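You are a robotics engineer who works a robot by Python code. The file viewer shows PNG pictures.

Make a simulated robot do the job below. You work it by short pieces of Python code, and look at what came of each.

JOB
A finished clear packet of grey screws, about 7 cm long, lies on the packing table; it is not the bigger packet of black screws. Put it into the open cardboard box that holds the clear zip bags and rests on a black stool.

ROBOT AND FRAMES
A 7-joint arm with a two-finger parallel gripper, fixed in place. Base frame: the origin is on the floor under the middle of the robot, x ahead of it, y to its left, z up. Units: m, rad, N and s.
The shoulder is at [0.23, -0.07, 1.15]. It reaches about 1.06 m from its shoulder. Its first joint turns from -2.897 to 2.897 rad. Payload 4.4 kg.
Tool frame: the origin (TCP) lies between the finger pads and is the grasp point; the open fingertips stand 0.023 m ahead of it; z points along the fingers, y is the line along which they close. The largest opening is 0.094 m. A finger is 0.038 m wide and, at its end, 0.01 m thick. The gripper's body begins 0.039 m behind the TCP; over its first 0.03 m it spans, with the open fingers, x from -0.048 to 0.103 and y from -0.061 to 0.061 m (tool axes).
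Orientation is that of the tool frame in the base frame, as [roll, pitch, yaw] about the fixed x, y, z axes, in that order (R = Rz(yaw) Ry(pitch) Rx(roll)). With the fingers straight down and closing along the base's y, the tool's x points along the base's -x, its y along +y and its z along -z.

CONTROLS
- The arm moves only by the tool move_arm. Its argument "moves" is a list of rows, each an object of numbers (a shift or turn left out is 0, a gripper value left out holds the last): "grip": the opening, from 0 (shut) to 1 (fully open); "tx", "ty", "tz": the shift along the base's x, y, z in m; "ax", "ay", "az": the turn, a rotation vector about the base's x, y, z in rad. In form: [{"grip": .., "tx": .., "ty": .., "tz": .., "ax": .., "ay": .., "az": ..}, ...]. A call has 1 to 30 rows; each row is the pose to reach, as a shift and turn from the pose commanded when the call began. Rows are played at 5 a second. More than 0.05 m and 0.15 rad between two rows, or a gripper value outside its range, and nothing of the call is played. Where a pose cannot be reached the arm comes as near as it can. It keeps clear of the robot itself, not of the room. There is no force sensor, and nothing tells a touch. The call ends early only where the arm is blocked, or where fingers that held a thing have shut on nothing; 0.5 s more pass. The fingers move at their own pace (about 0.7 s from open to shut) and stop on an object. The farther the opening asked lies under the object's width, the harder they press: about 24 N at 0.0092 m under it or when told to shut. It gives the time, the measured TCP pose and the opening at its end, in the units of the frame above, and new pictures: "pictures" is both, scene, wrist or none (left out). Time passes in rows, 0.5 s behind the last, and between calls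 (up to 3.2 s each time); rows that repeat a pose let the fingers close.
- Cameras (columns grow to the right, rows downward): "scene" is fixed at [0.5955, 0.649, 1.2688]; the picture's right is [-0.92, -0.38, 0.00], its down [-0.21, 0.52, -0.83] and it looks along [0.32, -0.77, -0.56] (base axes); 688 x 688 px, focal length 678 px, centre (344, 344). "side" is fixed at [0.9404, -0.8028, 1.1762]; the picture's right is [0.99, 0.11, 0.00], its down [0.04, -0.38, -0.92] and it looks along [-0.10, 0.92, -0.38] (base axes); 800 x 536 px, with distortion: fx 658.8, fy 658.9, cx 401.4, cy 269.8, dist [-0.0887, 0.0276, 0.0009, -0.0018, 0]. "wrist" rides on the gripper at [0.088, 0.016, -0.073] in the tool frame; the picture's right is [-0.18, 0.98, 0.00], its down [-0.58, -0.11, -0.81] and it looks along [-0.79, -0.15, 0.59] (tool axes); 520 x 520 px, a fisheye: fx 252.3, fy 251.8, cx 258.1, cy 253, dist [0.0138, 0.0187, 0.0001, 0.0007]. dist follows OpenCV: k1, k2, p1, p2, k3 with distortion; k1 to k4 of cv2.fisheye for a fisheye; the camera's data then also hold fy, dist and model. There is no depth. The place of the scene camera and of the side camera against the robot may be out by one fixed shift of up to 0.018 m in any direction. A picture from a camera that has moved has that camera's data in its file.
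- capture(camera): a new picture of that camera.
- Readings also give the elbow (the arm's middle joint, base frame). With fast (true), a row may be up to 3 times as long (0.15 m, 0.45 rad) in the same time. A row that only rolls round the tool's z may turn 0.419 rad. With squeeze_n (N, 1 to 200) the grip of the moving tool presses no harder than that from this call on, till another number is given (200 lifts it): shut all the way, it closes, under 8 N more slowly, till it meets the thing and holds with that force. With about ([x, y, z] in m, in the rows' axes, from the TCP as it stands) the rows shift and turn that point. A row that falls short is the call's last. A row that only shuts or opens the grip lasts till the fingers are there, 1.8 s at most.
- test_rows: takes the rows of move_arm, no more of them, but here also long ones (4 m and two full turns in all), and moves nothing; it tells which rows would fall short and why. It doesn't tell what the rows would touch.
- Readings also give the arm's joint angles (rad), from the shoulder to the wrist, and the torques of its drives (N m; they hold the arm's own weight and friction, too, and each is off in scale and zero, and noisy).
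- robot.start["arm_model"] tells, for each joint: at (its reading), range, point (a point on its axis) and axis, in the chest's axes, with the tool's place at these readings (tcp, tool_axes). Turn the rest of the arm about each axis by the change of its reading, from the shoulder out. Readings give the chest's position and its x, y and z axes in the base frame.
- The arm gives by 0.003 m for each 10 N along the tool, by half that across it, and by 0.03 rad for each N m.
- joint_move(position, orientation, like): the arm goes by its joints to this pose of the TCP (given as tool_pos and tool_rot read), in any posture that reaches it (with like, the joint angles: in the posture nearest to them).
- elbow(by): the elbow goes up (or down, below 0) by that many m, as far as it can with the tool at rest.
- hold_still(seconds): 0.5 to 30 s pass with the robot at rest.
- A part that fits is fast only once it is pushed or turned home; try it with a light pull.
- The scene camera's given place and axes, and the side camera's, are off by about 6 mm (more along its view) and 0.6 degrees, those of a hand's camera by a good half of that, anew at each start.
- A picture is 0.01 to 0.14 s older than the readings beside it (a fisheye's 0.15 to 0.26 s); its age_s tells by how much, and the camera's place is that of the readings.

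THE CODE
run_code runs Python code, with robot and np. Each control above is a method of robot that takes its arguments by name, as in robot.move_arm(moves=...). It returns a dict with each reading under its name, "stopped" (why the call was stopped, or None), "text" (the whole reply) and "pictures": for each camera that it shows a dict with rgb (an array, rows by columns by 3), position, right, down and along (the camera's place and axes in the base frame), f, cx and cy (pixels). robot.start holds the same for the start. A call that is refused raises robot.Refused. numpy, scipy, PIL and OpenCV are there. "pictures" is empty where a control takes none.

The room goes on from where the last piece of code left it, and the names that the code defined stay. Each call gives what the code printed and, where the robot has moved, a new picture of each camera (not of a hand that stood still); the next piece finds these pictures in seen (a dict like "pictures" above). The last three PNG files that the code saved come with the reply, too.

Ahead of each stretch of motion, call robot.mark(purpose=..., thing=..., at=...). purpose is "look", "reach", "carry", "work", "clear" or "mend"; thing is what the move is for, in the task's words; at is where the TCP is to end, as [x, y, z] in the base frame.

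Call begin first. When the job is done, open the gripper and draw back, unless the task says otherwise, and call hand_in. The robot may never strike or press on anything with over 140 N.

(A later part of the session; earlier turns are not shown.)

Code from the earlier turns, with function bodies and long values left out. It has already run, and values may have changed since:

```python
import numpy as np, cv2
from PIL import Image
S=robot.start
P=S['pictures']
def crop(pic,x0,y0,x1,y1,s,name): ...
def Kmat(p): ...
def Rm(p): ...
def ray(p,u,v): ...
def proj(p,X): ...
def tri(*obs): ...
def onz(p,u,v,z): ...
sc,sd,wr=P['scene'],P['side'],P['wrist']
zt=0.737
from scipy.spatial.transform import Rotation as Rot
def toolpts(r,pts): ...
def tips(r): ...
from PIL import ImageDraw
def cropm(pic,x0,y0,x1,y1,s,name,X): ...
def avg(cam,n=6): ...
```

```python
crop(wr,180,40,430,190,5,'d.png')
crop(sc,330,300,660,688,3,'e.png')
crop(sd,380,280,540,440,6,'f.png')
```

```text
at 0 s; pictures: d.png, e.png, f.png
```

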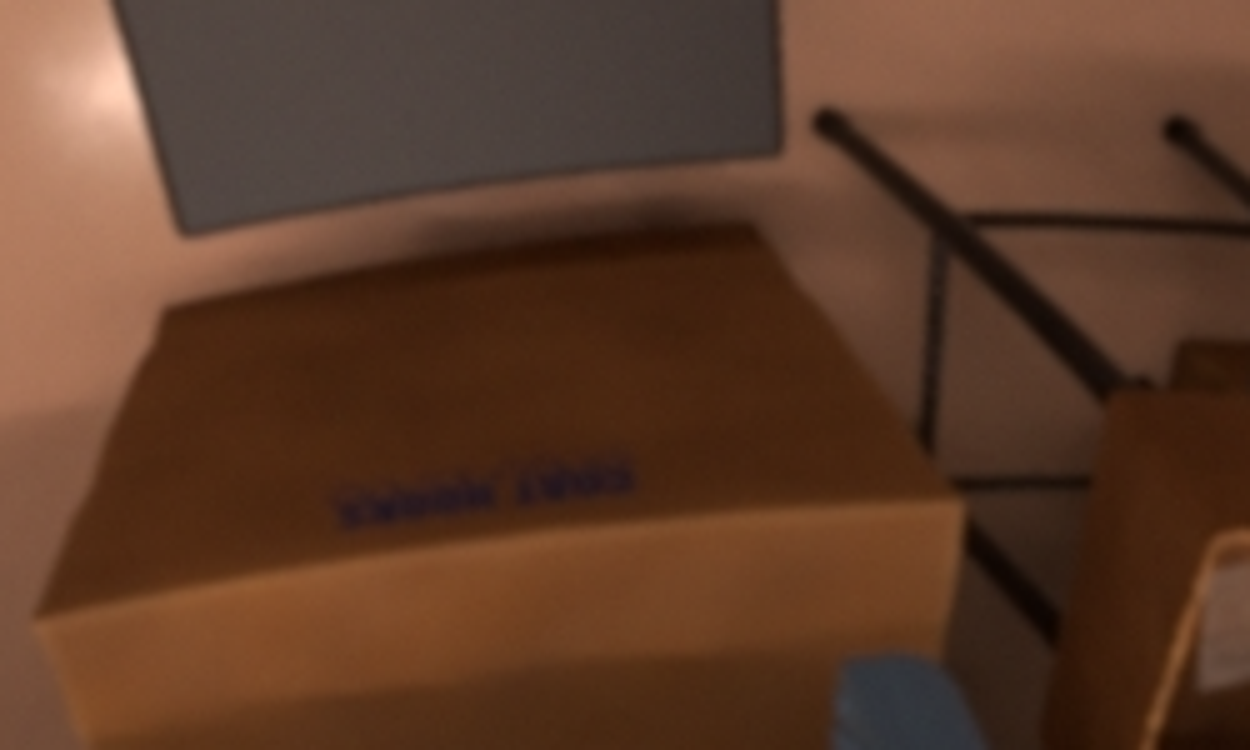

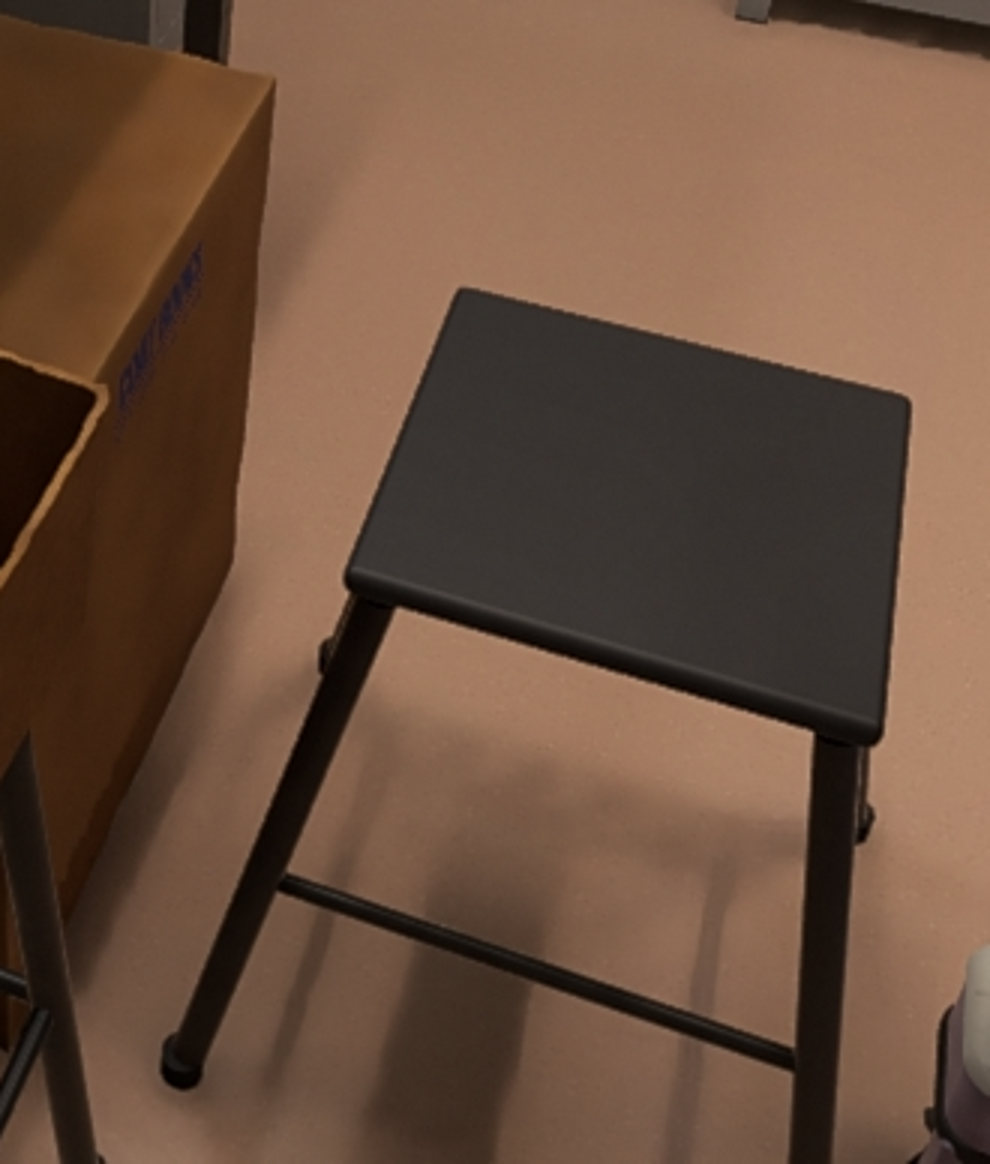

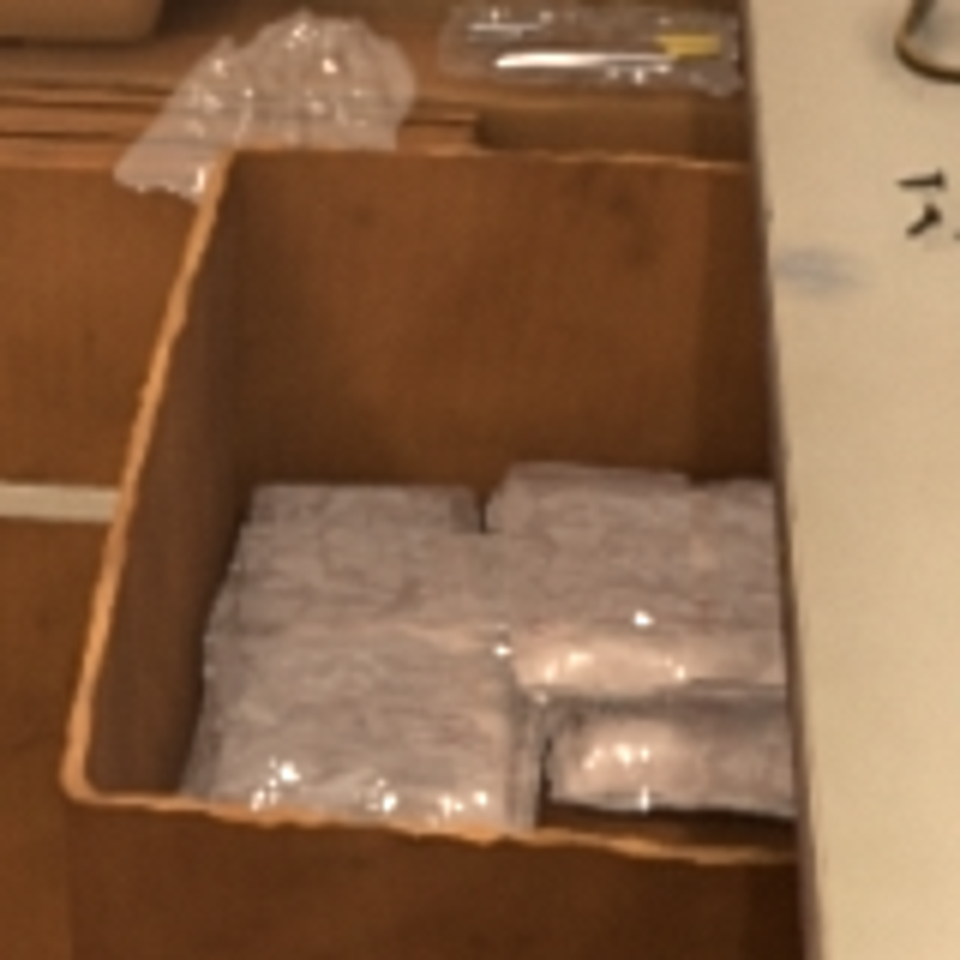

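```python
from scipy.optimize import least_squares
def C(x0,y0,s): return lambda u,v:(x0+u/s-.5,y0+v/s-.5)
wA=C(330,100,6);wB=C(20,130,5);wD=C(180,40,5)
sA=C(70,330,6);sC=C(270,0,5);sE=C(330,300,3);sBx=C(50,370,3);sG=C(510,100,9)
dB=C(505,260,7);dF=C(380,280,6);dG=C(50,190,6)
pics={'sc':sc,'sd':sd,'w0':wr}
poses={'w0':S}
feat={
'sq':{'sc':sA(218,467),'sd':dB(509,271),'w0':wA(827,935)},
'ball':{'sc':sA(302,584),'sd':dB(309,201),'w0':wA(917,877)},
'scr1':{'sc':sA(660,404),'sd':dB(205,351),'w0':wA(809,851)},
'scr2':{'sc':sA(731,346),'sd':dB(204,397),'w0':wA(771,851)},
'scr3':{'sc':sA(682,327),'sd':dB(268,404),'w0':wA(756,870)},
'scr4':{'sc':sA(282,121),'sd':dB(916,505)},
'ball2':{'sc':sA(187,109),'sd':dB(1010,483)},
'stain':{'sc':sA(902,317),'sd':dB(72,453),'w0':wA(745,805)},
'bc1':{'sc':sBx(941,181),'sd':dF(72,788),'w0':wA(563,287)},
'bc2':{'sc':sBx(566,795),'sd':dF(226,153)},
'stool1':{'sc':sE(459,289),'w0':wD(186,236)},
'stool2':{'sc':sE(346,575),'w0':wD(781,154)},
'cart1':{'sc':sE(274,79),'w0':wD(34,621)},
'cart1b':{'sc':sE(234,562),'w0':wD(164,311)},
'tabc':{'sc':sC(921,703),'w0':wB(135,720)},
'lab1':{'sc':sC(780,733),'w0':wB(262,761)},
'lab2':{'sc':sC(723,810),'w0':wB(386,741)},
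'lab3':{'sc':sC(636,717),'w0':wB(337,817)},
'cab':{'sc':sC(609,306),'w0':wB(185,1050)},
'tape':{'sc':sC(369,180),'w0':wB(240,1136)},
'bag1':{'sc':sBx(501,419),'w0':wA(538,471)},
'bag2':{'sc':sBx(460,515),'w0':wA(645,446)},
'bag3':{'sc':sBx(637,540),'w0':wA(660,305)},
'pk':{'sc':(243,283),'sd':(615,417)},
}
ontable={'sq':.002,'ball':.004,'scr1':.0015,'scr2':.0015,'scr3':.0015,'scr4':.0015,'stain':0,'tabc':0,'lab1':0,'lab2':0,'lab3':0}
w=S['gripper_width']/2
hw=0.0185
# (cam, pose, tool point, pixel, sigma m)
known=[('sc',S,[-hw,w+.01,.023],sG(260,661)),('sc',S,[hw,w+.01,.023],sG(516,696)),('sc',S,[hw,-w,.023],sG(596,494)),
('sd',S,[hw,-w-.01,.023],dG(197,795)),('sd',S,[-hw,-w-.01,.023],dG(468,810)),('sd',S,[hw,w,.023],dG(583,473)),('sd',S,[-hw,w,.023],dG(820,484)),
('w0',S,[hw,-w,.023],wB(699,343)),('w0',S,[-hw,-w,.023],wB(832,560)),('w0',S,[hw,w,.023],wA(110,430)),('w0',S,[-hw,w,.023],wA(78,740))]
def corr(name,x):
    p=dict(pics[name]); i={'sc':3,'sd':9}.get(name,15); R=Rm(p)
    p['position']=np.array(p['position'])+R@x[i:i+3]+(x[:3] if i<15 else 0)
    R=R@Rot.from_rotvec(x[i+3:i+6]).as_matrix()
    p['right'],p['down'],p['along']=R.T; return p
def solve():
    names=list(feat)
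    X0=np.array([tri(*[(pics[c],*uv) for c,uv in feat[n].items()])[0] for n in names])
    sig=np.r_[[.009]*3,[.004,.004,.007],[.007]*3,[.004,.004,.007],[.007]*3,[.002,.002,.003],[.004]*3]
    def res(x):
        cams={c:corr(c,x) for c in pics}; X=x[22:].reshape(-1,3); r=list(x[:21]/sig)
        for n,Xi in zip(names,X):
            for c,uv in feat[n].items(): r+=list((proj(cams[c],Xi)[0]-uv)/(2.0 if n.startswith('pk') else 0.7))
            if n in ontable: r.append((Xi[2]-ontable[n]-x[21])/.001)
            if n=='cart1b': r.append(Xi[2]/.004)
        for c,ps,tp,uv in known:
            Xk=toolpts(ps,[tp]); d=np.linalg.norm(Xk-cams[c]['position'])
            r+=list((proj(cams[c],Xk)[0]-uv)/np.hypot(.7,.001*cams[c]['f']/d))
        return np.array(r)
    o=least_squares(res,np.r_[np.zeros(21),.737,X0.ravel()],loss='soft_l1',x_scale=.01)
    cov=np.linalg.inv(o.jac.T@o.jac); sdv=np.sqrt(np.diag(cov))
    print('cost',o.cost,'n',len(o.fun),'max',np.abs(o.fun).max().round(2)); print(o.x[:21].round(4).reshape(-1,3)); print('table',o.x[21].round(4),sdv[21].round(4))
    XX=dict(zip(names,o.x[22:].reshape(-1,3)))
    for n,s_ in zip(names,sdv[22:].reshape(-1,3)): print(n,XX[n].round(4),s_.round(4))
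    print(o.fun[-2*len(known):].round(1))
    return o.x,{c:corr(c,o.x) for c in pics},XX
xb,cams,XX=solve()
```

```text
cost 11.288783319882114 n 165 max 1.6
[[ 0.0034 -0.0068  0.0115]
 [-0.001  -0.0021  0.0034]
 [ 0.0033  0.0043 -0.0093]
 [-0.0009 -0.0005  0.0007]
 [-0.0053  0.003   0.0004]
 [ 0.001  -0.0023 -0.002 ]
 [-0.0026  0.0023 -0.0064]]
table 0.7477 0.0022
sq [1.1167 0.1459 0.7487] [0.0029 0.0034 0.0024]
ball [1.0744 0.1724 0.7517] [0.0028 0.0034 0.0023]
scr1 [1.0447 0.0938 0.7495] [0.0026 0.0031 0.0022]
scr2 [1.0423 0.0712 0.7496] [0.0026 0.003  0.0022]
scr3 [1.0555 0.0697 0.7495] [0.0026 0.003  0.0022]
scr4 [1.1844 0.0388 0.7492] [0.003  0.0033 0.0023]
ball2 [1.2048 0.0461 0.7516] [0.0031 0.0033 0.0026]
stain [1.0144 0.0462 0.7478] [0.0024 0.0029 0.0021]
bc1 [ 0.8467 -0.0462  0.6503] [0.0021 0.0023 0.0021]
bc2 [0.8519 0.2979 0.649 ] [0.0027 0.0035 0.0032]
stool1 [ 0.746  -0.4614  0.4429] [0.0025 0.0025 0.0036]
stool2 [ 0.7466 -0.1802  0.442 ] [0.0025 0.0021 0.0032]
cart1 [ 0.9179 -0.5898  0.4914] [0.0029 0.0036 0.0039]
cart1b [ 9.172e-01 -5.899e-01 -3.000e-04] [0.0045 0.0042 0.0037]
tabc [ 1.0023 -1.0941  0.7475] [0.0046 0.009  0.0024]
lab1 [ 1.0557 -1.0152  0.7477] [0.0044 0.0076 0.0023]
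lab2 [ 1.0458 -0.8882  0.7478] [0.0039 0.0061 0.0023]
lab3 [ 1.1311 -1.0132  0.7475] [0.0049 0.0079 0.0024]
cab [ 1.2344 -1.2457  0.8947] [0.0073 0.0134 0.0037]
tape [ 1.449  -1.4184  0.9182] [0.0097 0.016  0.0044]
bag1 [1.036  0.061  0.5173] [0.0032 0.0032 0.0034]
bag2 [1.0222 0.1202 0.5177] [0.0032 0.0033 0.0035]
bag3 [0.9387 0.1011 0.5183] [0.0029 0.0031 0.0032]
pk [ 1.1128 -0.1865  0.758 ] [0.0032 0.0042 0.0031]
[-0.2 -0.1 -0.7 -0.1 -0.3 -0.3  0.1 -0.4  0.5 -0.2 -0.5  0.  -0.7 -0.
  0.  -0.6  0.1 -0.3 -0.2 -0.6  0.   0.1]
at 0 s; pictures: none, as the robot has not moved
```

```python
csc,csd=cams['sc'],cams['sd']
zt=0.748
print('table edge', [onz(csc,*q,zt) for q in [sA(470,840),sA(1080,195)]], [onz(csd,*q,zt) for q in [dF(826,950),dF(748,20)]])
for z in (0.756,0.762):
  print('pk sd',[onz(csd,570+u/10-.5,375+v/10-.5,z)[:2] for u,v in [(205,265),(270,180),(490,180),(715,612),(385,650),(290,490),(600,380)]])
  print('pk sc',[onz(csc,200+u/10-.5,240+v/10-.5,z)[:2] for u,v in [(250,515),(450,570),(615,340),(580,285),(415,265)]])
print('box rim',[onz(csc,*q,0.65) for q in [(364,431),(239,635),(76,571),(238,393)]])
print('stack',[onz(csc,*sBx(*q),0.53) for q in [(588,538),(716,547),(550,580)]])
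def Rtool(yaw,lean,az=0):
    # tool x along heading yaw (deg), lean: fingers point outward toward azimuth az
    x=np.array([np.cos(np.radians(yaw)),np.sin(np.radians(yaw)),0]);z=np.array([0,0,-1.]);y=np.cross(z,x)
    ax=np.array([np.sin(np.radians(az)),-np.cos(np.radians(az)),0])
    return Rot.from_rotvec(ax*np.radians(lean))*Rot.from_matrix(np.c_[x,y,z])
p0=np.array(S['tool_pos']);R0=Rot.from_euler('xyz',S['tool_rot'])
def row(p,R,g,pb,Rb):
    t=np.array(p)-pb;a=(R*Rb.inv()).as_rotvec()
    d=dict(tx=float(t[0]),ty=float(t[1]),tz=float(t[2]),ax=float(a[0]),ay=float(a[1]),az=float(a[2]))
    if g is not None:d['grip']=float(g)
    return d
for lean in (0,6,9,12,15,18,22):
    R=Rtool(99,lean)
    r=robot.test_rows(moves=[row([1.095,-0.187,0.85],R,.7,p0,R0),row([1.113,-0.187,0.777],R,.7,p0,R0)])
    print(lean,R.apply([0,0,1]).round(2),r['text'])
```

```text
table edge [array([1.0044, 0.2153, 0.748 ]), array([ 1.0019, -0.0094,  0.748 ])] [array([ 1.0043, -0.2203,  0.748 ]), array([1.0038, 0.1933, 0.748 ])]
pk sd [array([ 1.091 , -0.1535]), array([ 1.1014, -0.1348]), array([ 1.1276, -0.1324]), array([ 1.1362, -0.2151]), array([ 1.0994, -0.2249]), array([ 1.0938, -0.197 ]), array([ 1.1325, -0.1727])]
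pk sc [array([ 1.1263, -0.1542]), array([ 1.089 , -0.1514]), array([ 1.1017, -0.229 ]), array([ 1.1164, -0.244 ]), array([ 1.1452, -0.2394])]
pk sd [array([ 1.0889, -0.1626]), array([ 1.0992, -0.1442]), array([ 1.1251, -0.1418]), array([ 1.1336, -0.2234]), array([ 1.0973, -0.233 ]), array([ 1.0917, -0.2055]), array([ 1.1298, -0.1815])]
pk sc [array([ 1.1203, -0.1451]), array([ 1.0834, -0.1424]), array([ 1.096 , -0.2191]), array([ 1.1105, -0.2339]), array([ 1.139 , -0.2293])]
box rim [array([ 0.8461, -0.0444,  0.65  ]), array([0.8505, 0.2985, 0.65  ]), array([1.056 , 0.3004, 0.65  ]), array([ 1.052 , -0.0507,  0.65  ])]
stack [array([0.9545, 0.1171, 0.53  ]), array([0.8985, 0.0989, 0.53  ]), array([0.9587, 0.1441, 0.53  ])]
0 [ 0.  0. -1.] would fall short: row 2 (row 2: the arm is stretched; short by 0.063 m and 0.0 rad; no clear posture reaches the last pose from here)
6 [ 0.1   0.   -0.99] would fall short: row 2 (row 2: the arm is stretched; short by 0.019 m and 0.0 rad; no clear posture reaches the last pose from here)
9 [ 0.16  0.   -0.99] every row is in reach
12 [ 0.21  0.   -0.98] every row is in reach
15 [ 0.26  0.   -0.97] every row is in reach
18 [ 0.31 -0.   -0.95] every row is in reach
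22 [ 0.37 -0.   -0.93] every row is in reach
at 0 s; pictures: scene, wrist, side
```

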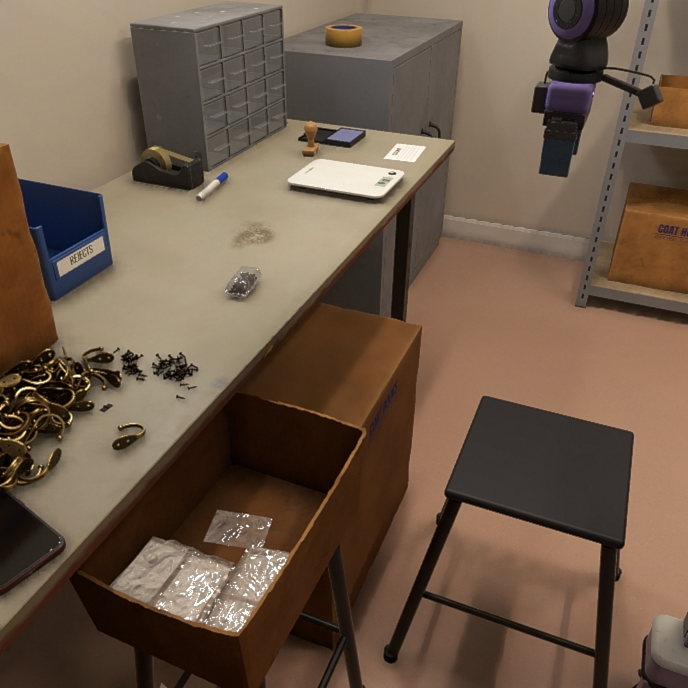

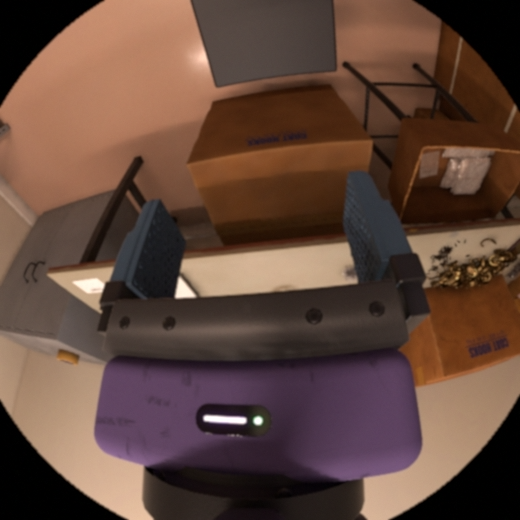

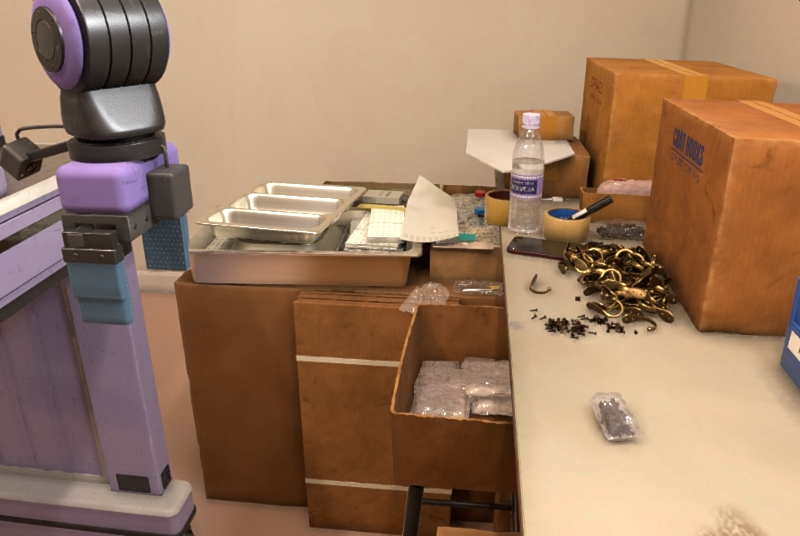

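```python
from scipy.spatial.transform import Slerp
cur={'p':p0.copy(),'R':R0,'g':1.0}
def prof(n,a=0.3):
    t=(np.arange(n)+.5)/n; v=np.minimum(1,np.minimum(t/a,(1-t)/a)); v=np.sin(v*np.pi/2); s=np.cumsum(v); return s/s[-1]
def bez(Ps,t):
    Ps=[np.array(p,float) for p in Ps]
    while len(Ps)>1: Ps=[a*(1-t)+b*t for a,b in zip(Ps,Ps[1:])]
    return Ps[0]
def plan(ctrl,R,g,n):
    ts=np.linspace(0,1,300); pts=np.array([bez([cur['p']]+ctrl,t) for t in ts])
    L=np.r_[0,np.cumsum(np.linalg.norm(np.diff(pts,axis=0),axis=1))]; L/=L[-1]
    sl=Slerp([0,1],Rot.concatenate([cur['R'],R])); out=[]
    for s in prof(n):
        s=min(s,1);out.append((np.array([np.interp(s,L,pts[:,i]) for i in range(3)]),sl(s),cur['g']+(g-cur['g'])*s))
    return out
def rows(pl): return [row(p,R,g,cur['p'],cur['R']) for p,R,g in pl]
def go(pl,**k):
    r=robot.move_arm(moves=rows(pl),**k); cur['p'],cur['R'],cur['g']=pl[-1]; print(r['text']); return r
Rg=Rtool(99,10,6); zg=Rg.apply([0,0,1])
pg=np.array([1.108,-0.1865,0.778]); pre=pg-0.06*zg
pl=plan([pre-0.07*zg+np.array([-0.06,-0.02,0]),pre],Rg,0.68,15)
t=robot.test_rows(moves=rows(pl+[(pg+[0.002,0,-0.003],Rg,.68)]))['text'];print(t)
if 'every row' in t:
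    robot.mark(purpose='reach',thing='clear packet of grey screws',at=pg.tolist())
    r1=go(pl)
```

```text
every row is in reach
time_s: 4.3
tool_pos: [1.0978, -0.1881, 0.8399]
tool_rot: [2.97, 0.01, 1.731]
gripper_width: 0.0631
joint angles: [0.033, 1.415, -0.335, 0.705, 0.464, 0.904, 1.084]
joint torques: [1.2, -45.72, -3.88, -10.53, 0.19, -0.37, 0.38]
elbow: [0.6938, -0.0999, 1.1825]
joints allow a turn about the tool's z of: [2.094, -4.538]
chest position: [0.2325, -0.0005, 1.1486]
chest axes: [[1.0, 0.0, -0.0018], [0.0, 1.0, 0.0004], [0.0018, -0.0004, 1.0]]
at 4 s; pictures: scene, wrist, side
```

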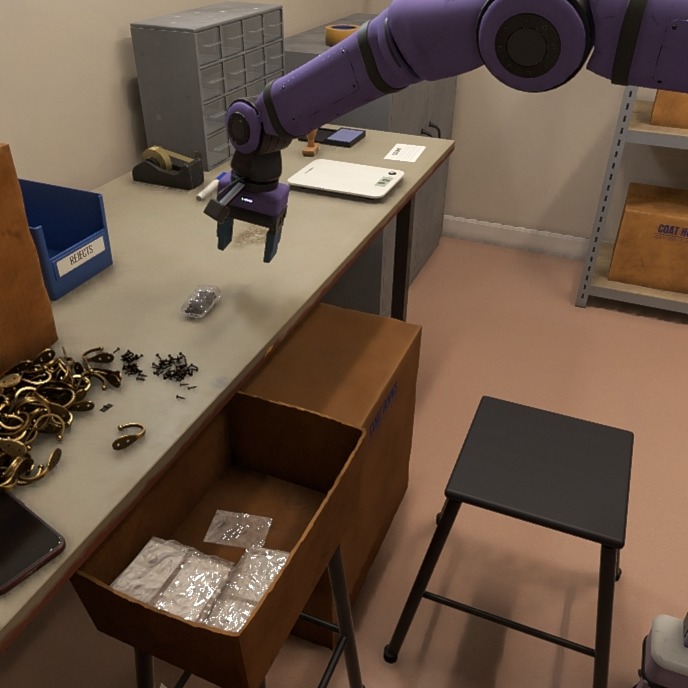

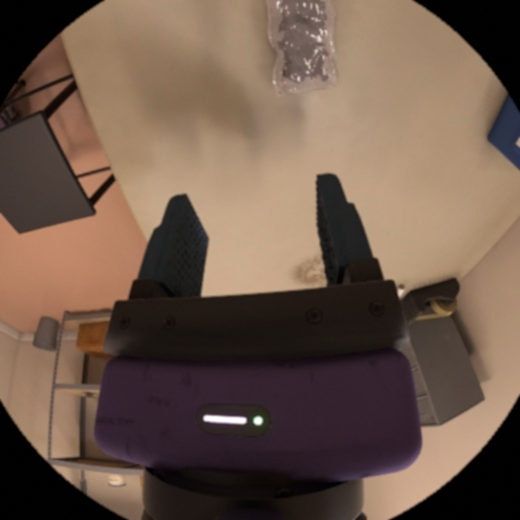

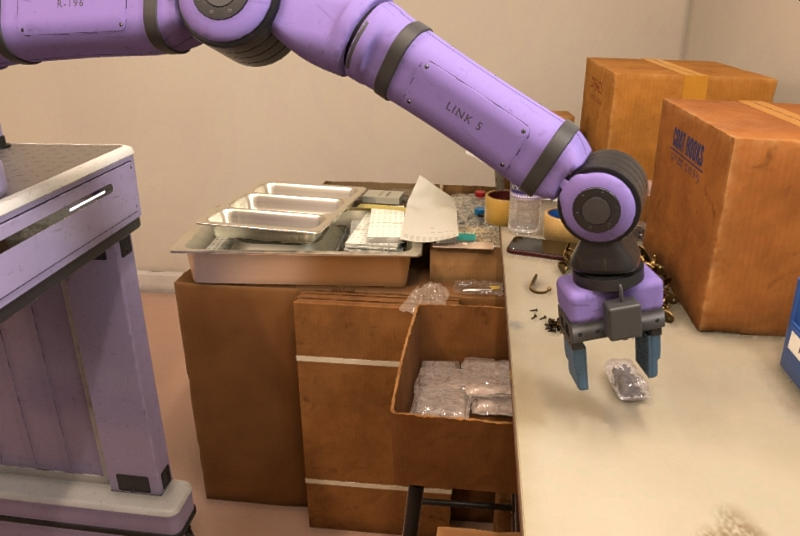

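```python
P1={k:dict(v) for k,v in seen.items()}
rr={c:robot.capture(camera=c) for c in ('scene','side','wrist')}
P2={c:rr[c]['pictures'][c] for c in rr}
print(rr['wrist']['text'])
pics['w1']=P2['wrist']
cw1=corr('w1',xb)
print(tri((csc,201,302),(csd,627,380)))
crop(P2['scene'],160,160,300,340,6,'a.png')
crop(P2['side'],550,290,680,420,8,'b.png')
crop(P2['wrist'],150,0,400,300,4,'c.png')
```

```text
taken
(array([ 1.1411, -0.1081,  0.7581]), [0.0012, 0.0012])
at 4 s; pictures: a.png, b.png, c.png
```

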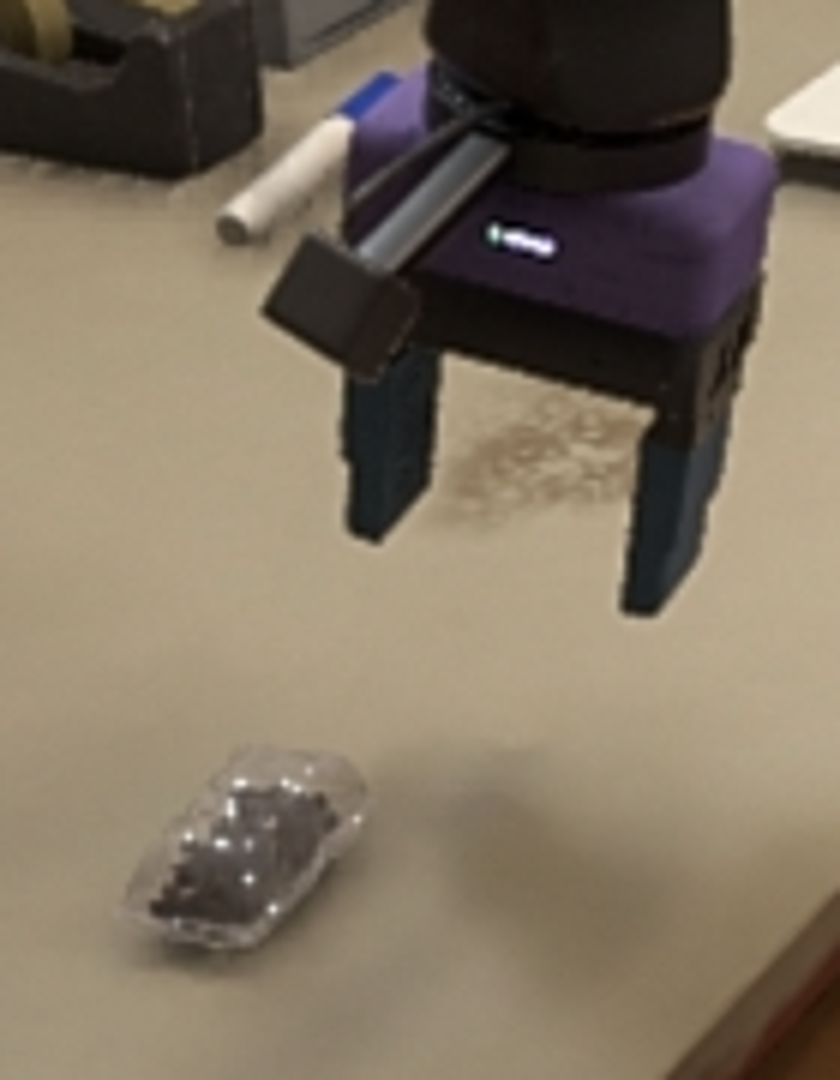

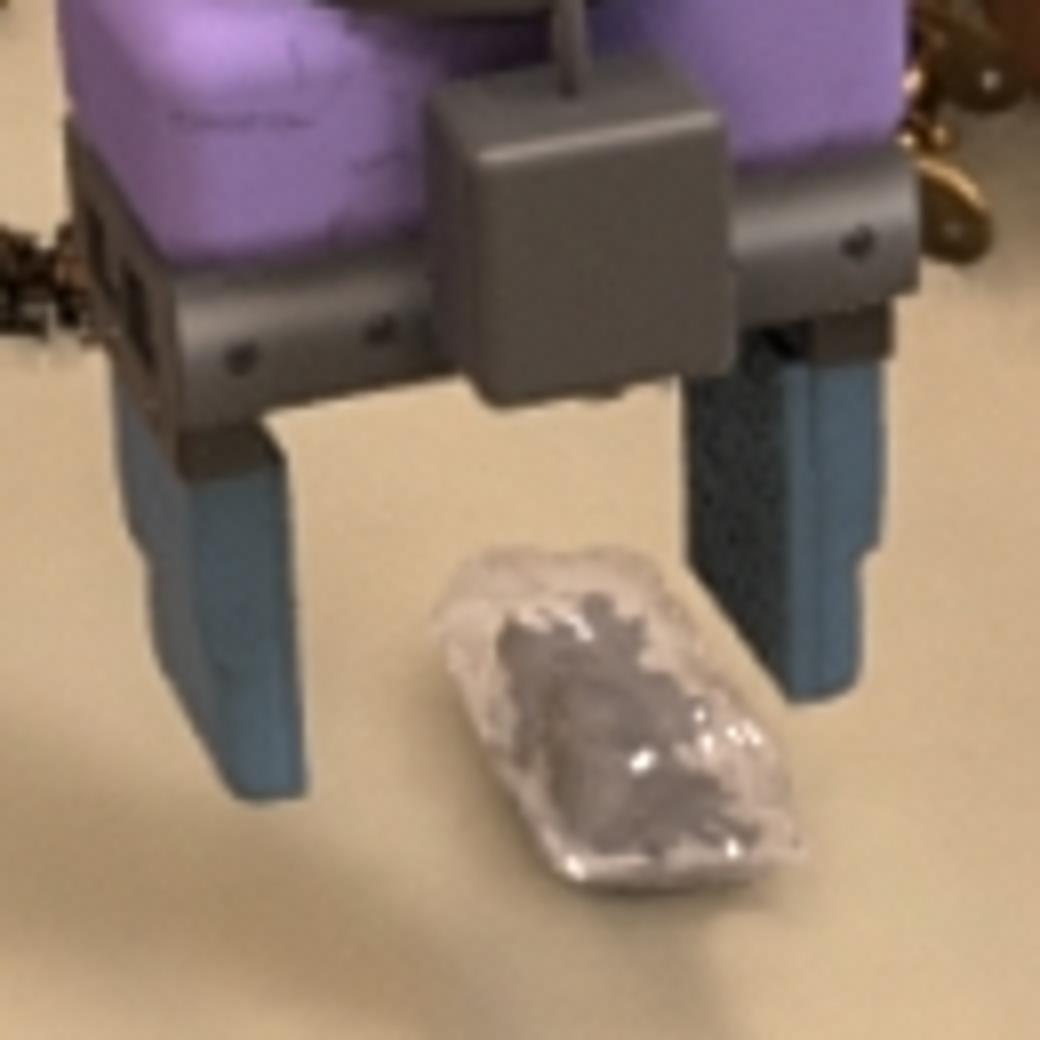

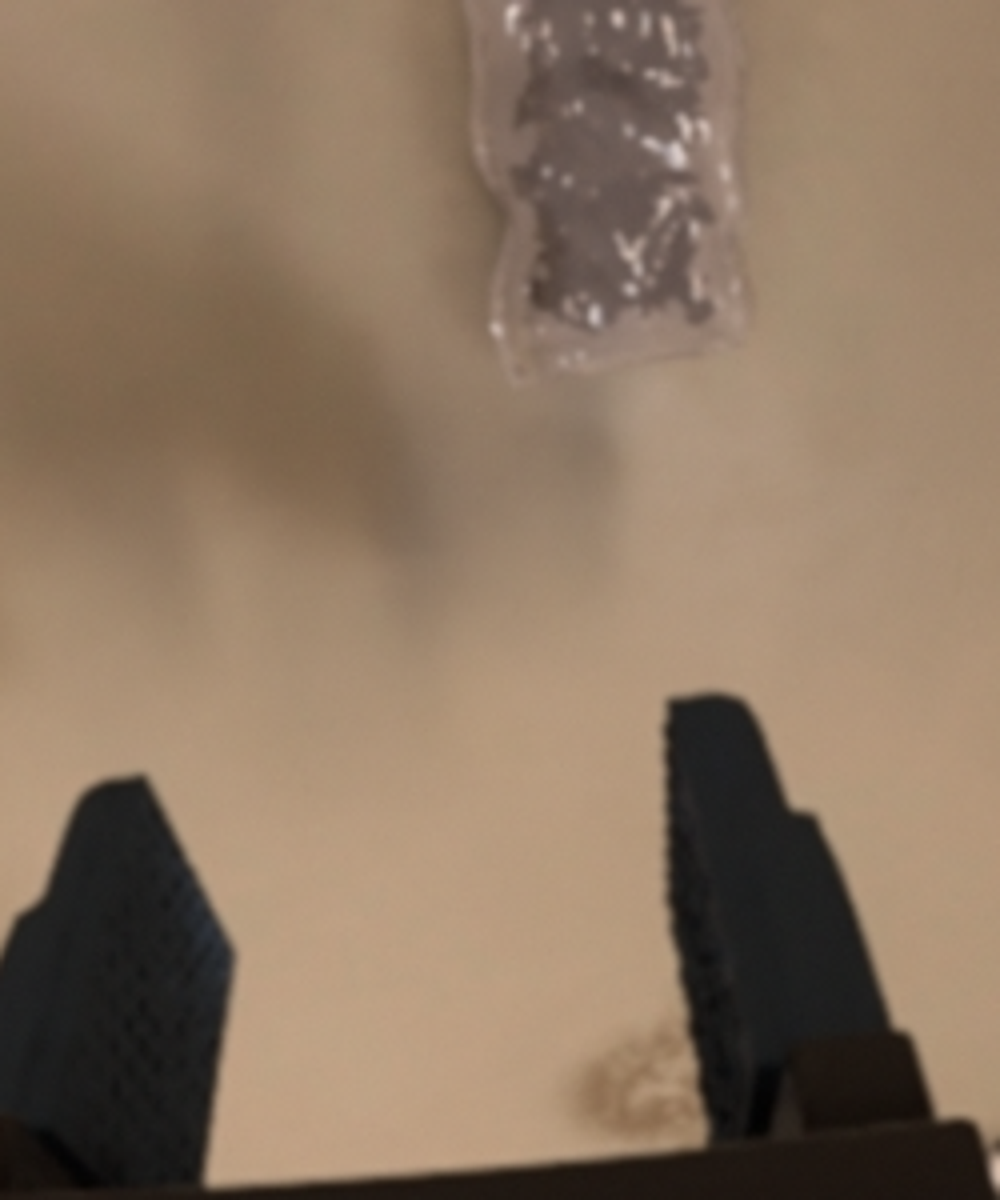

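```python
s1=C(160,160,6);d1=C(550,290,8);w1=C(150,0,4)
w=r1['gripper_width']/2
known+=[('sc',r1,[hw,w,.023],s1(381,544)),('sc',r1,[hw,-w,.023],s1(619,610)),('sc',r1,[-hw,w,.023],s1(432,481)),
('sd',r1,[-hw,-w,.023],d1(307,795)),('sd',r1,[-hw,w,.023],d1(790,703)),('sd',r1,[hw,w,.023],d1(688,564)),
('w1',r1,[hw,-w,.023],w1(146,773)),('w1',r1,[-hw,-w,.023],w1(237,953)),('w1',r1,[hw,w,.023],w1(667,699))]
feat['pkc1']={'sd':d1(570,882),'w1':w1(514,386),'sc':s1(372,790)}
feat['pkc2']={'sd':d1(808,852),'w1':w1(748,345),'sc':s1(245,745)}
feat['pknotch']={'sd':d1(525,778),'w1':w1(508,208)}
feat['pkscr']={'sd':d1(757,832),'w1':w1(702,315)}
feat['pkstain']={'sc':s1(560,462),'w1':w1(665,1080)}
del feat['pkstain']
xb,cams,XX=solve()
csc,csd,cw1=cams['sc'],cams['sd'],cams['w1']
for z in (0.756,0.762):
  print('w',[onz(cw1,*w1(*q),z)[:2] for q in [(514,386),(748,345),(490,320),(505,210),(472,150),(463,0),(748,60),(742,0),(745,200)]])
  print('sd',[onz(csd,*d1(*q),z)[:2] for q in [(570,882),(808,852),(430,625),(485,550),(635,550)]])
  print('sc',[onz(csc,*s1(*q),z)[:2] for q in [(372,790),(245,745),(112,912),(250,948)]])
```

```text
cost 16.82338390723726 n 203 max 1.97
[[ 0.0017 -0.0063  0.0121]
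 [-0.0003 -0.0026  0.0035]
 [ 0.0031  0.0016 -0.0087]
 [-0.0006 -0.0005  0.0023]
 [-0.005   0.0038 -0.0043]
 [ 0.0008 -0.0018 -0.0017]
 [-0.0036  0.0058 -0.0071]]
table 0.7494 0.0012
sq [1.1158 0.1478 0.7504] [0.0014 0.0016 0.0014]
ball [1.0735 0.1741 0.7534] [0.0014 0.0016 0.0014]
scr1 [1.044  0.0955 0.7511] [0.0012 0.0016 0.0013]
scr2 [1.0416 0.0729 0.7512] [0.0012 0.0016 0.0012]
scr3 [1.0548 0.0714 0.7511] [0.0013 0.0016 0.0012]
scr4 [1.1836 0.041  0.7511] [0.0013 0.0016 0.0012]
ball2 [1.2039 0.0483 0.7536] [0.0013 0.0016 0.0013]
stain [1.0138 0.0478 0.7494] [0.0012 0.0016 0.0012]
bc1 [ 0.8468 -0.0449  0.6513] [0.0013 0.0015 0.0013]
bc2 [0.8514 0.2989 0.6501] [0.0017 0.0019 0.0025]
stool1 [ 0.7474 -0.4603  0.4432] [0.0017 0.0024 0.0029]
stool2 [ 0.7473 -0.1791  0.4426] [0.0015 0.0018 0.0023]
cart1 [ 0.9193 -0.5879  0.4923] [0.0023 0.0034 0.0032]
cart1b [ 9.195e-01 -5.879e-01  1.000e-04] [0.0032 0.0038 0.0034]
tabc [ 1.0031 -1.0879  0.7492] [0.004  0.0082 0.0015]
lab1 [ 1.0563 -1.0097  0.7494] [0.0038 0.007  0.0015]
lab2 [ 1.0463 -0.8837  0.7494] [0.0033 0.0055 0.0015]
lab3 [ 1.1316 -1.008   0.7491] [0.0042 0.0073 0.0015]
cab [ 1.2346 -1.239   0.8959] [0.0065 0.0129 0.0033]
tape [ 1.4488 -1.4106  0.9195] [0.0086 0.0152 0.0037]
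bag1 [1.0359 0.0628 0.5188] [0.0018 0.002  0.0025]
bag2 [1.0219 0.1219 0.5193] [0.0018 0.002  0.0025]
bag3 [0.9386 0.1027 0.5197] [0.0016 0.0019 0.0023]
pk [ 1.1123 -0.1842  0.7595] [0.0021 0.0034 0.0025]
pkc1 [ 1.1262 -0.1466  0.7588] [0.0013 0.0014 0.0022]
pkc2 [ 1.1622 -0.1388  0.7624] [0.0016 0.0016 0.0028]
pknotch [ 1.1247 -0.1185  0.7579] [0.0013 0.0014 0.0028]
pkscr [ 1.155  -0.1342  0.7604] [0.0016 0.0014 0.0025]
[-0.1 -0.  -0.7 -0.  -0.1 -0.3 -0.1 -0.3  0.5  0.1 -0.4 -0.  -0.5  0.1
 -0.3 -1.3 -0.4 -1.  -0.4 -1.2 -0.3 -0.5 -0.  -0.3 -0.8 -0.5  0.3  0.
  1.1 -0.4 -0.3  0.2 -0.6 -0.1  0.5  0.3  0.6  0.8 -0.4  0.4]
w [array([ 1.1266, -0.1475]), array([ 1.1654, -0.14  ]), array([ 1.1226, -0.1363]), array([ 1.1247, -0.119 ]), array([ 1.1199, -0.1099]), array([ 1.1188, -0.0883]), array([ 1.1598, -0.0941]), array([ 1.158 , -0.0853]), array([ 1.1617, -0.1158])]
sd [array([ 1.1275, -0.1429]), array([ 1.1646, -0.1314]), array([ 1.119 , -0.0717]), array([ 1.1319, -0.0469]), array([ 1.1566, -0.0443])]
sc [array([ 1.1316, -0.1521]), array([ 1.1755, -0.1599]), array([ 1.1587, -0.0728]), array([ 1.1178, -0.0716])]
w [array([ 1.1251, -0.1455]), array([ 1.1625, -0.1384]), array([ 1.1213, -0.1348]), array([ 1.1233, -0.1182]), array([ 1.1187, -0.1094]), array([ 1.1176, -0.0886]), array([ 1.1571, -0.0942]), array([ 1.1554, -0.0857]), array([ 1.1589, -0.1151])]
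sd [array([ 1.1249, -0.1521]), array([ 1.1615, -0.1408]), array([ 1.1165, -0.0819]), array([ 1.1293, -0.0575]), array([ 1.1537, -0.0549])]
sc [array([ 1.1255, -0.1431]), array([ 1.1689, -0.1508]), array([ 1.1523, -0.0646]), array([ 1.1118, -0.0635])]
at 4 s; pictures: none, as the robot has not moved
```

```python
cur['p']=np.array(r1['tool_pos'])-np.array([0,0,0.0005])
for x in (1.114,1.122,1.135):
    for lean in (6,7,8,9,10,11,12,13,14,15,16,18):
        R=Rtool(97.5,lean,5)
        t=robot.test_rows(moves=rows([([x-0.006,-0.11,0.82],R,.9),([x,-0.106,0.775],R,.9)]))['text']
        if 'every row' in t: print(x,lean,t);break
```

```text
1.114 7 every row is in reach
1.122 10 every row is in reach
1.135 15 every row is in reach
at 4 s; pictures: scene, wrist, side
```

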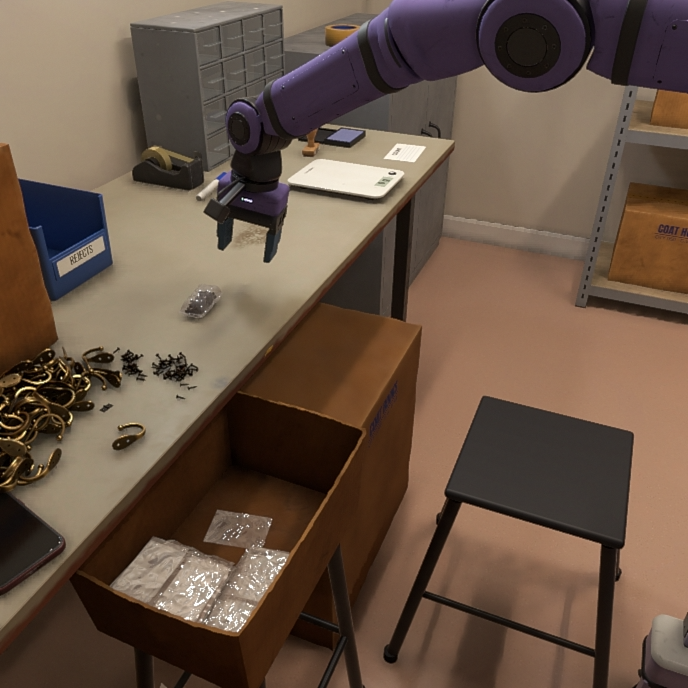

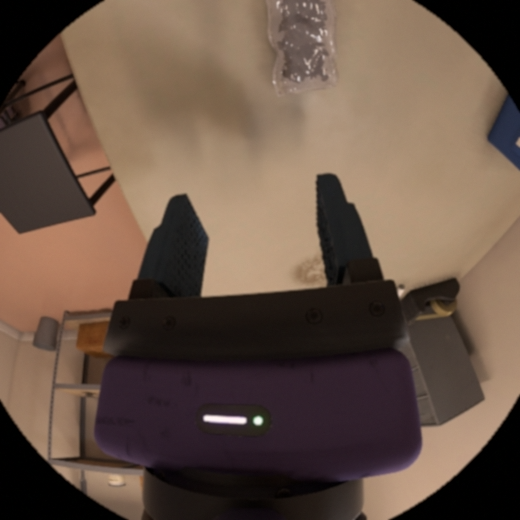

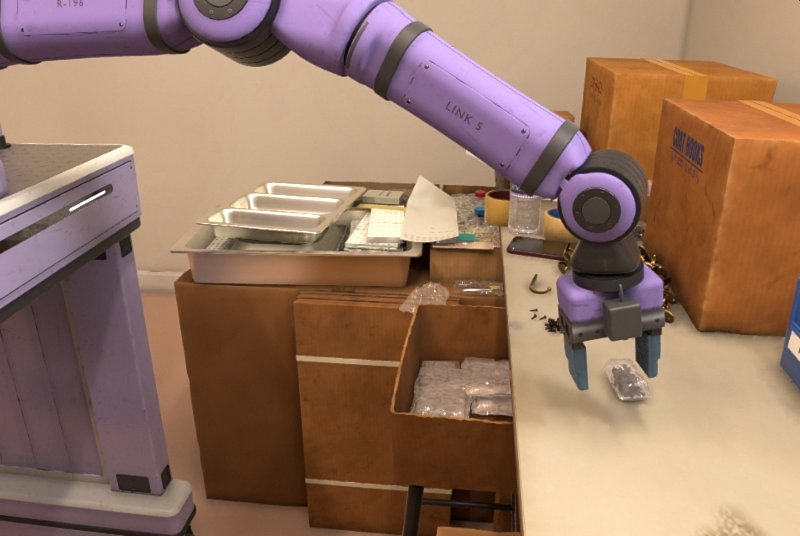

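```python
Rg=Rtool(97.5,7.5,6); pg=np.array([1.115,-0.106,0.7815])
pl=plan([[1.110,-0.125,0.840],[1.116,-0.104,0.845],pg],Rg,1.0,10)
pl=[(p,R,min(1.0,0.68+0.32*(i+1)/5)) for i,(p,R,g) in enumerate(pl)]
print(np.array([p for p,_,_ in pl]).round(4))
t=robot.test_rows(moves=rows(pl))['text'];print(t)
if 'every row' in t:
    robot.mark(purpose='reach',thing='clear packet of grey screws',at=pg.tolist())
    r2=go(pl)
    P3={c:robot.capture(camera=c)['pictures'][c] for c in ('scene','side','wrist')}
    crop(P3['scene'],150,220,290,360,7,'a.png')
    crop(P3['side'],550,300,680,430,8,'b.png')
    crop(P3['wrist'],110,60,410,320,4,'c.png')
```

```text
[[ 1.0986 -0.184   0.8394]
 [ 1.1008 -0.1729  0.8396]
 [ 1.1039 -0.1576  0.8397]
 [ 1.1071 -0.1419  0.8391]
 [ 1.1105 -0.1265  0.8362]
 [ 1.1134 -0.1139  0.8271]
 [ 1.1147 -0.1078  0.8124]
 [ 1.1151 -0.106   0.797 ]
 [ 1.1151 -0.1059  0.7857]
 [ 1.115  -0.106   0.7815]]
every row is in reach
time_s: 6.8
tool_pos: [1.1143, -0.1047, 0.7806]
tool_rot: [3.011, 0.005, 1.705]
gripper_width: 0.0939
joint angles: [-0.019, 1.632, -0.37, 0.36, 0.435, 1.045, 1.302]
joint torques: [2.17, -46.93, -3.13, -11.06, 0.11, -0.29, 0.36]
elbow: [0.6916, -0.0749, 1.0833]
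joints allow a turn about the tool's z of: [1.745, -4.363]
chest position: [0.2325, -0.0003, 1.1486]
chest axes: [[1.0, 0.0001, -0.0018], [-0.0001, 1.0, 0.0003], [0.0018, -0.0003, 1.0]]
at 7 s; pictures: scene, wrist, side, a.png, b.png, c.png
```

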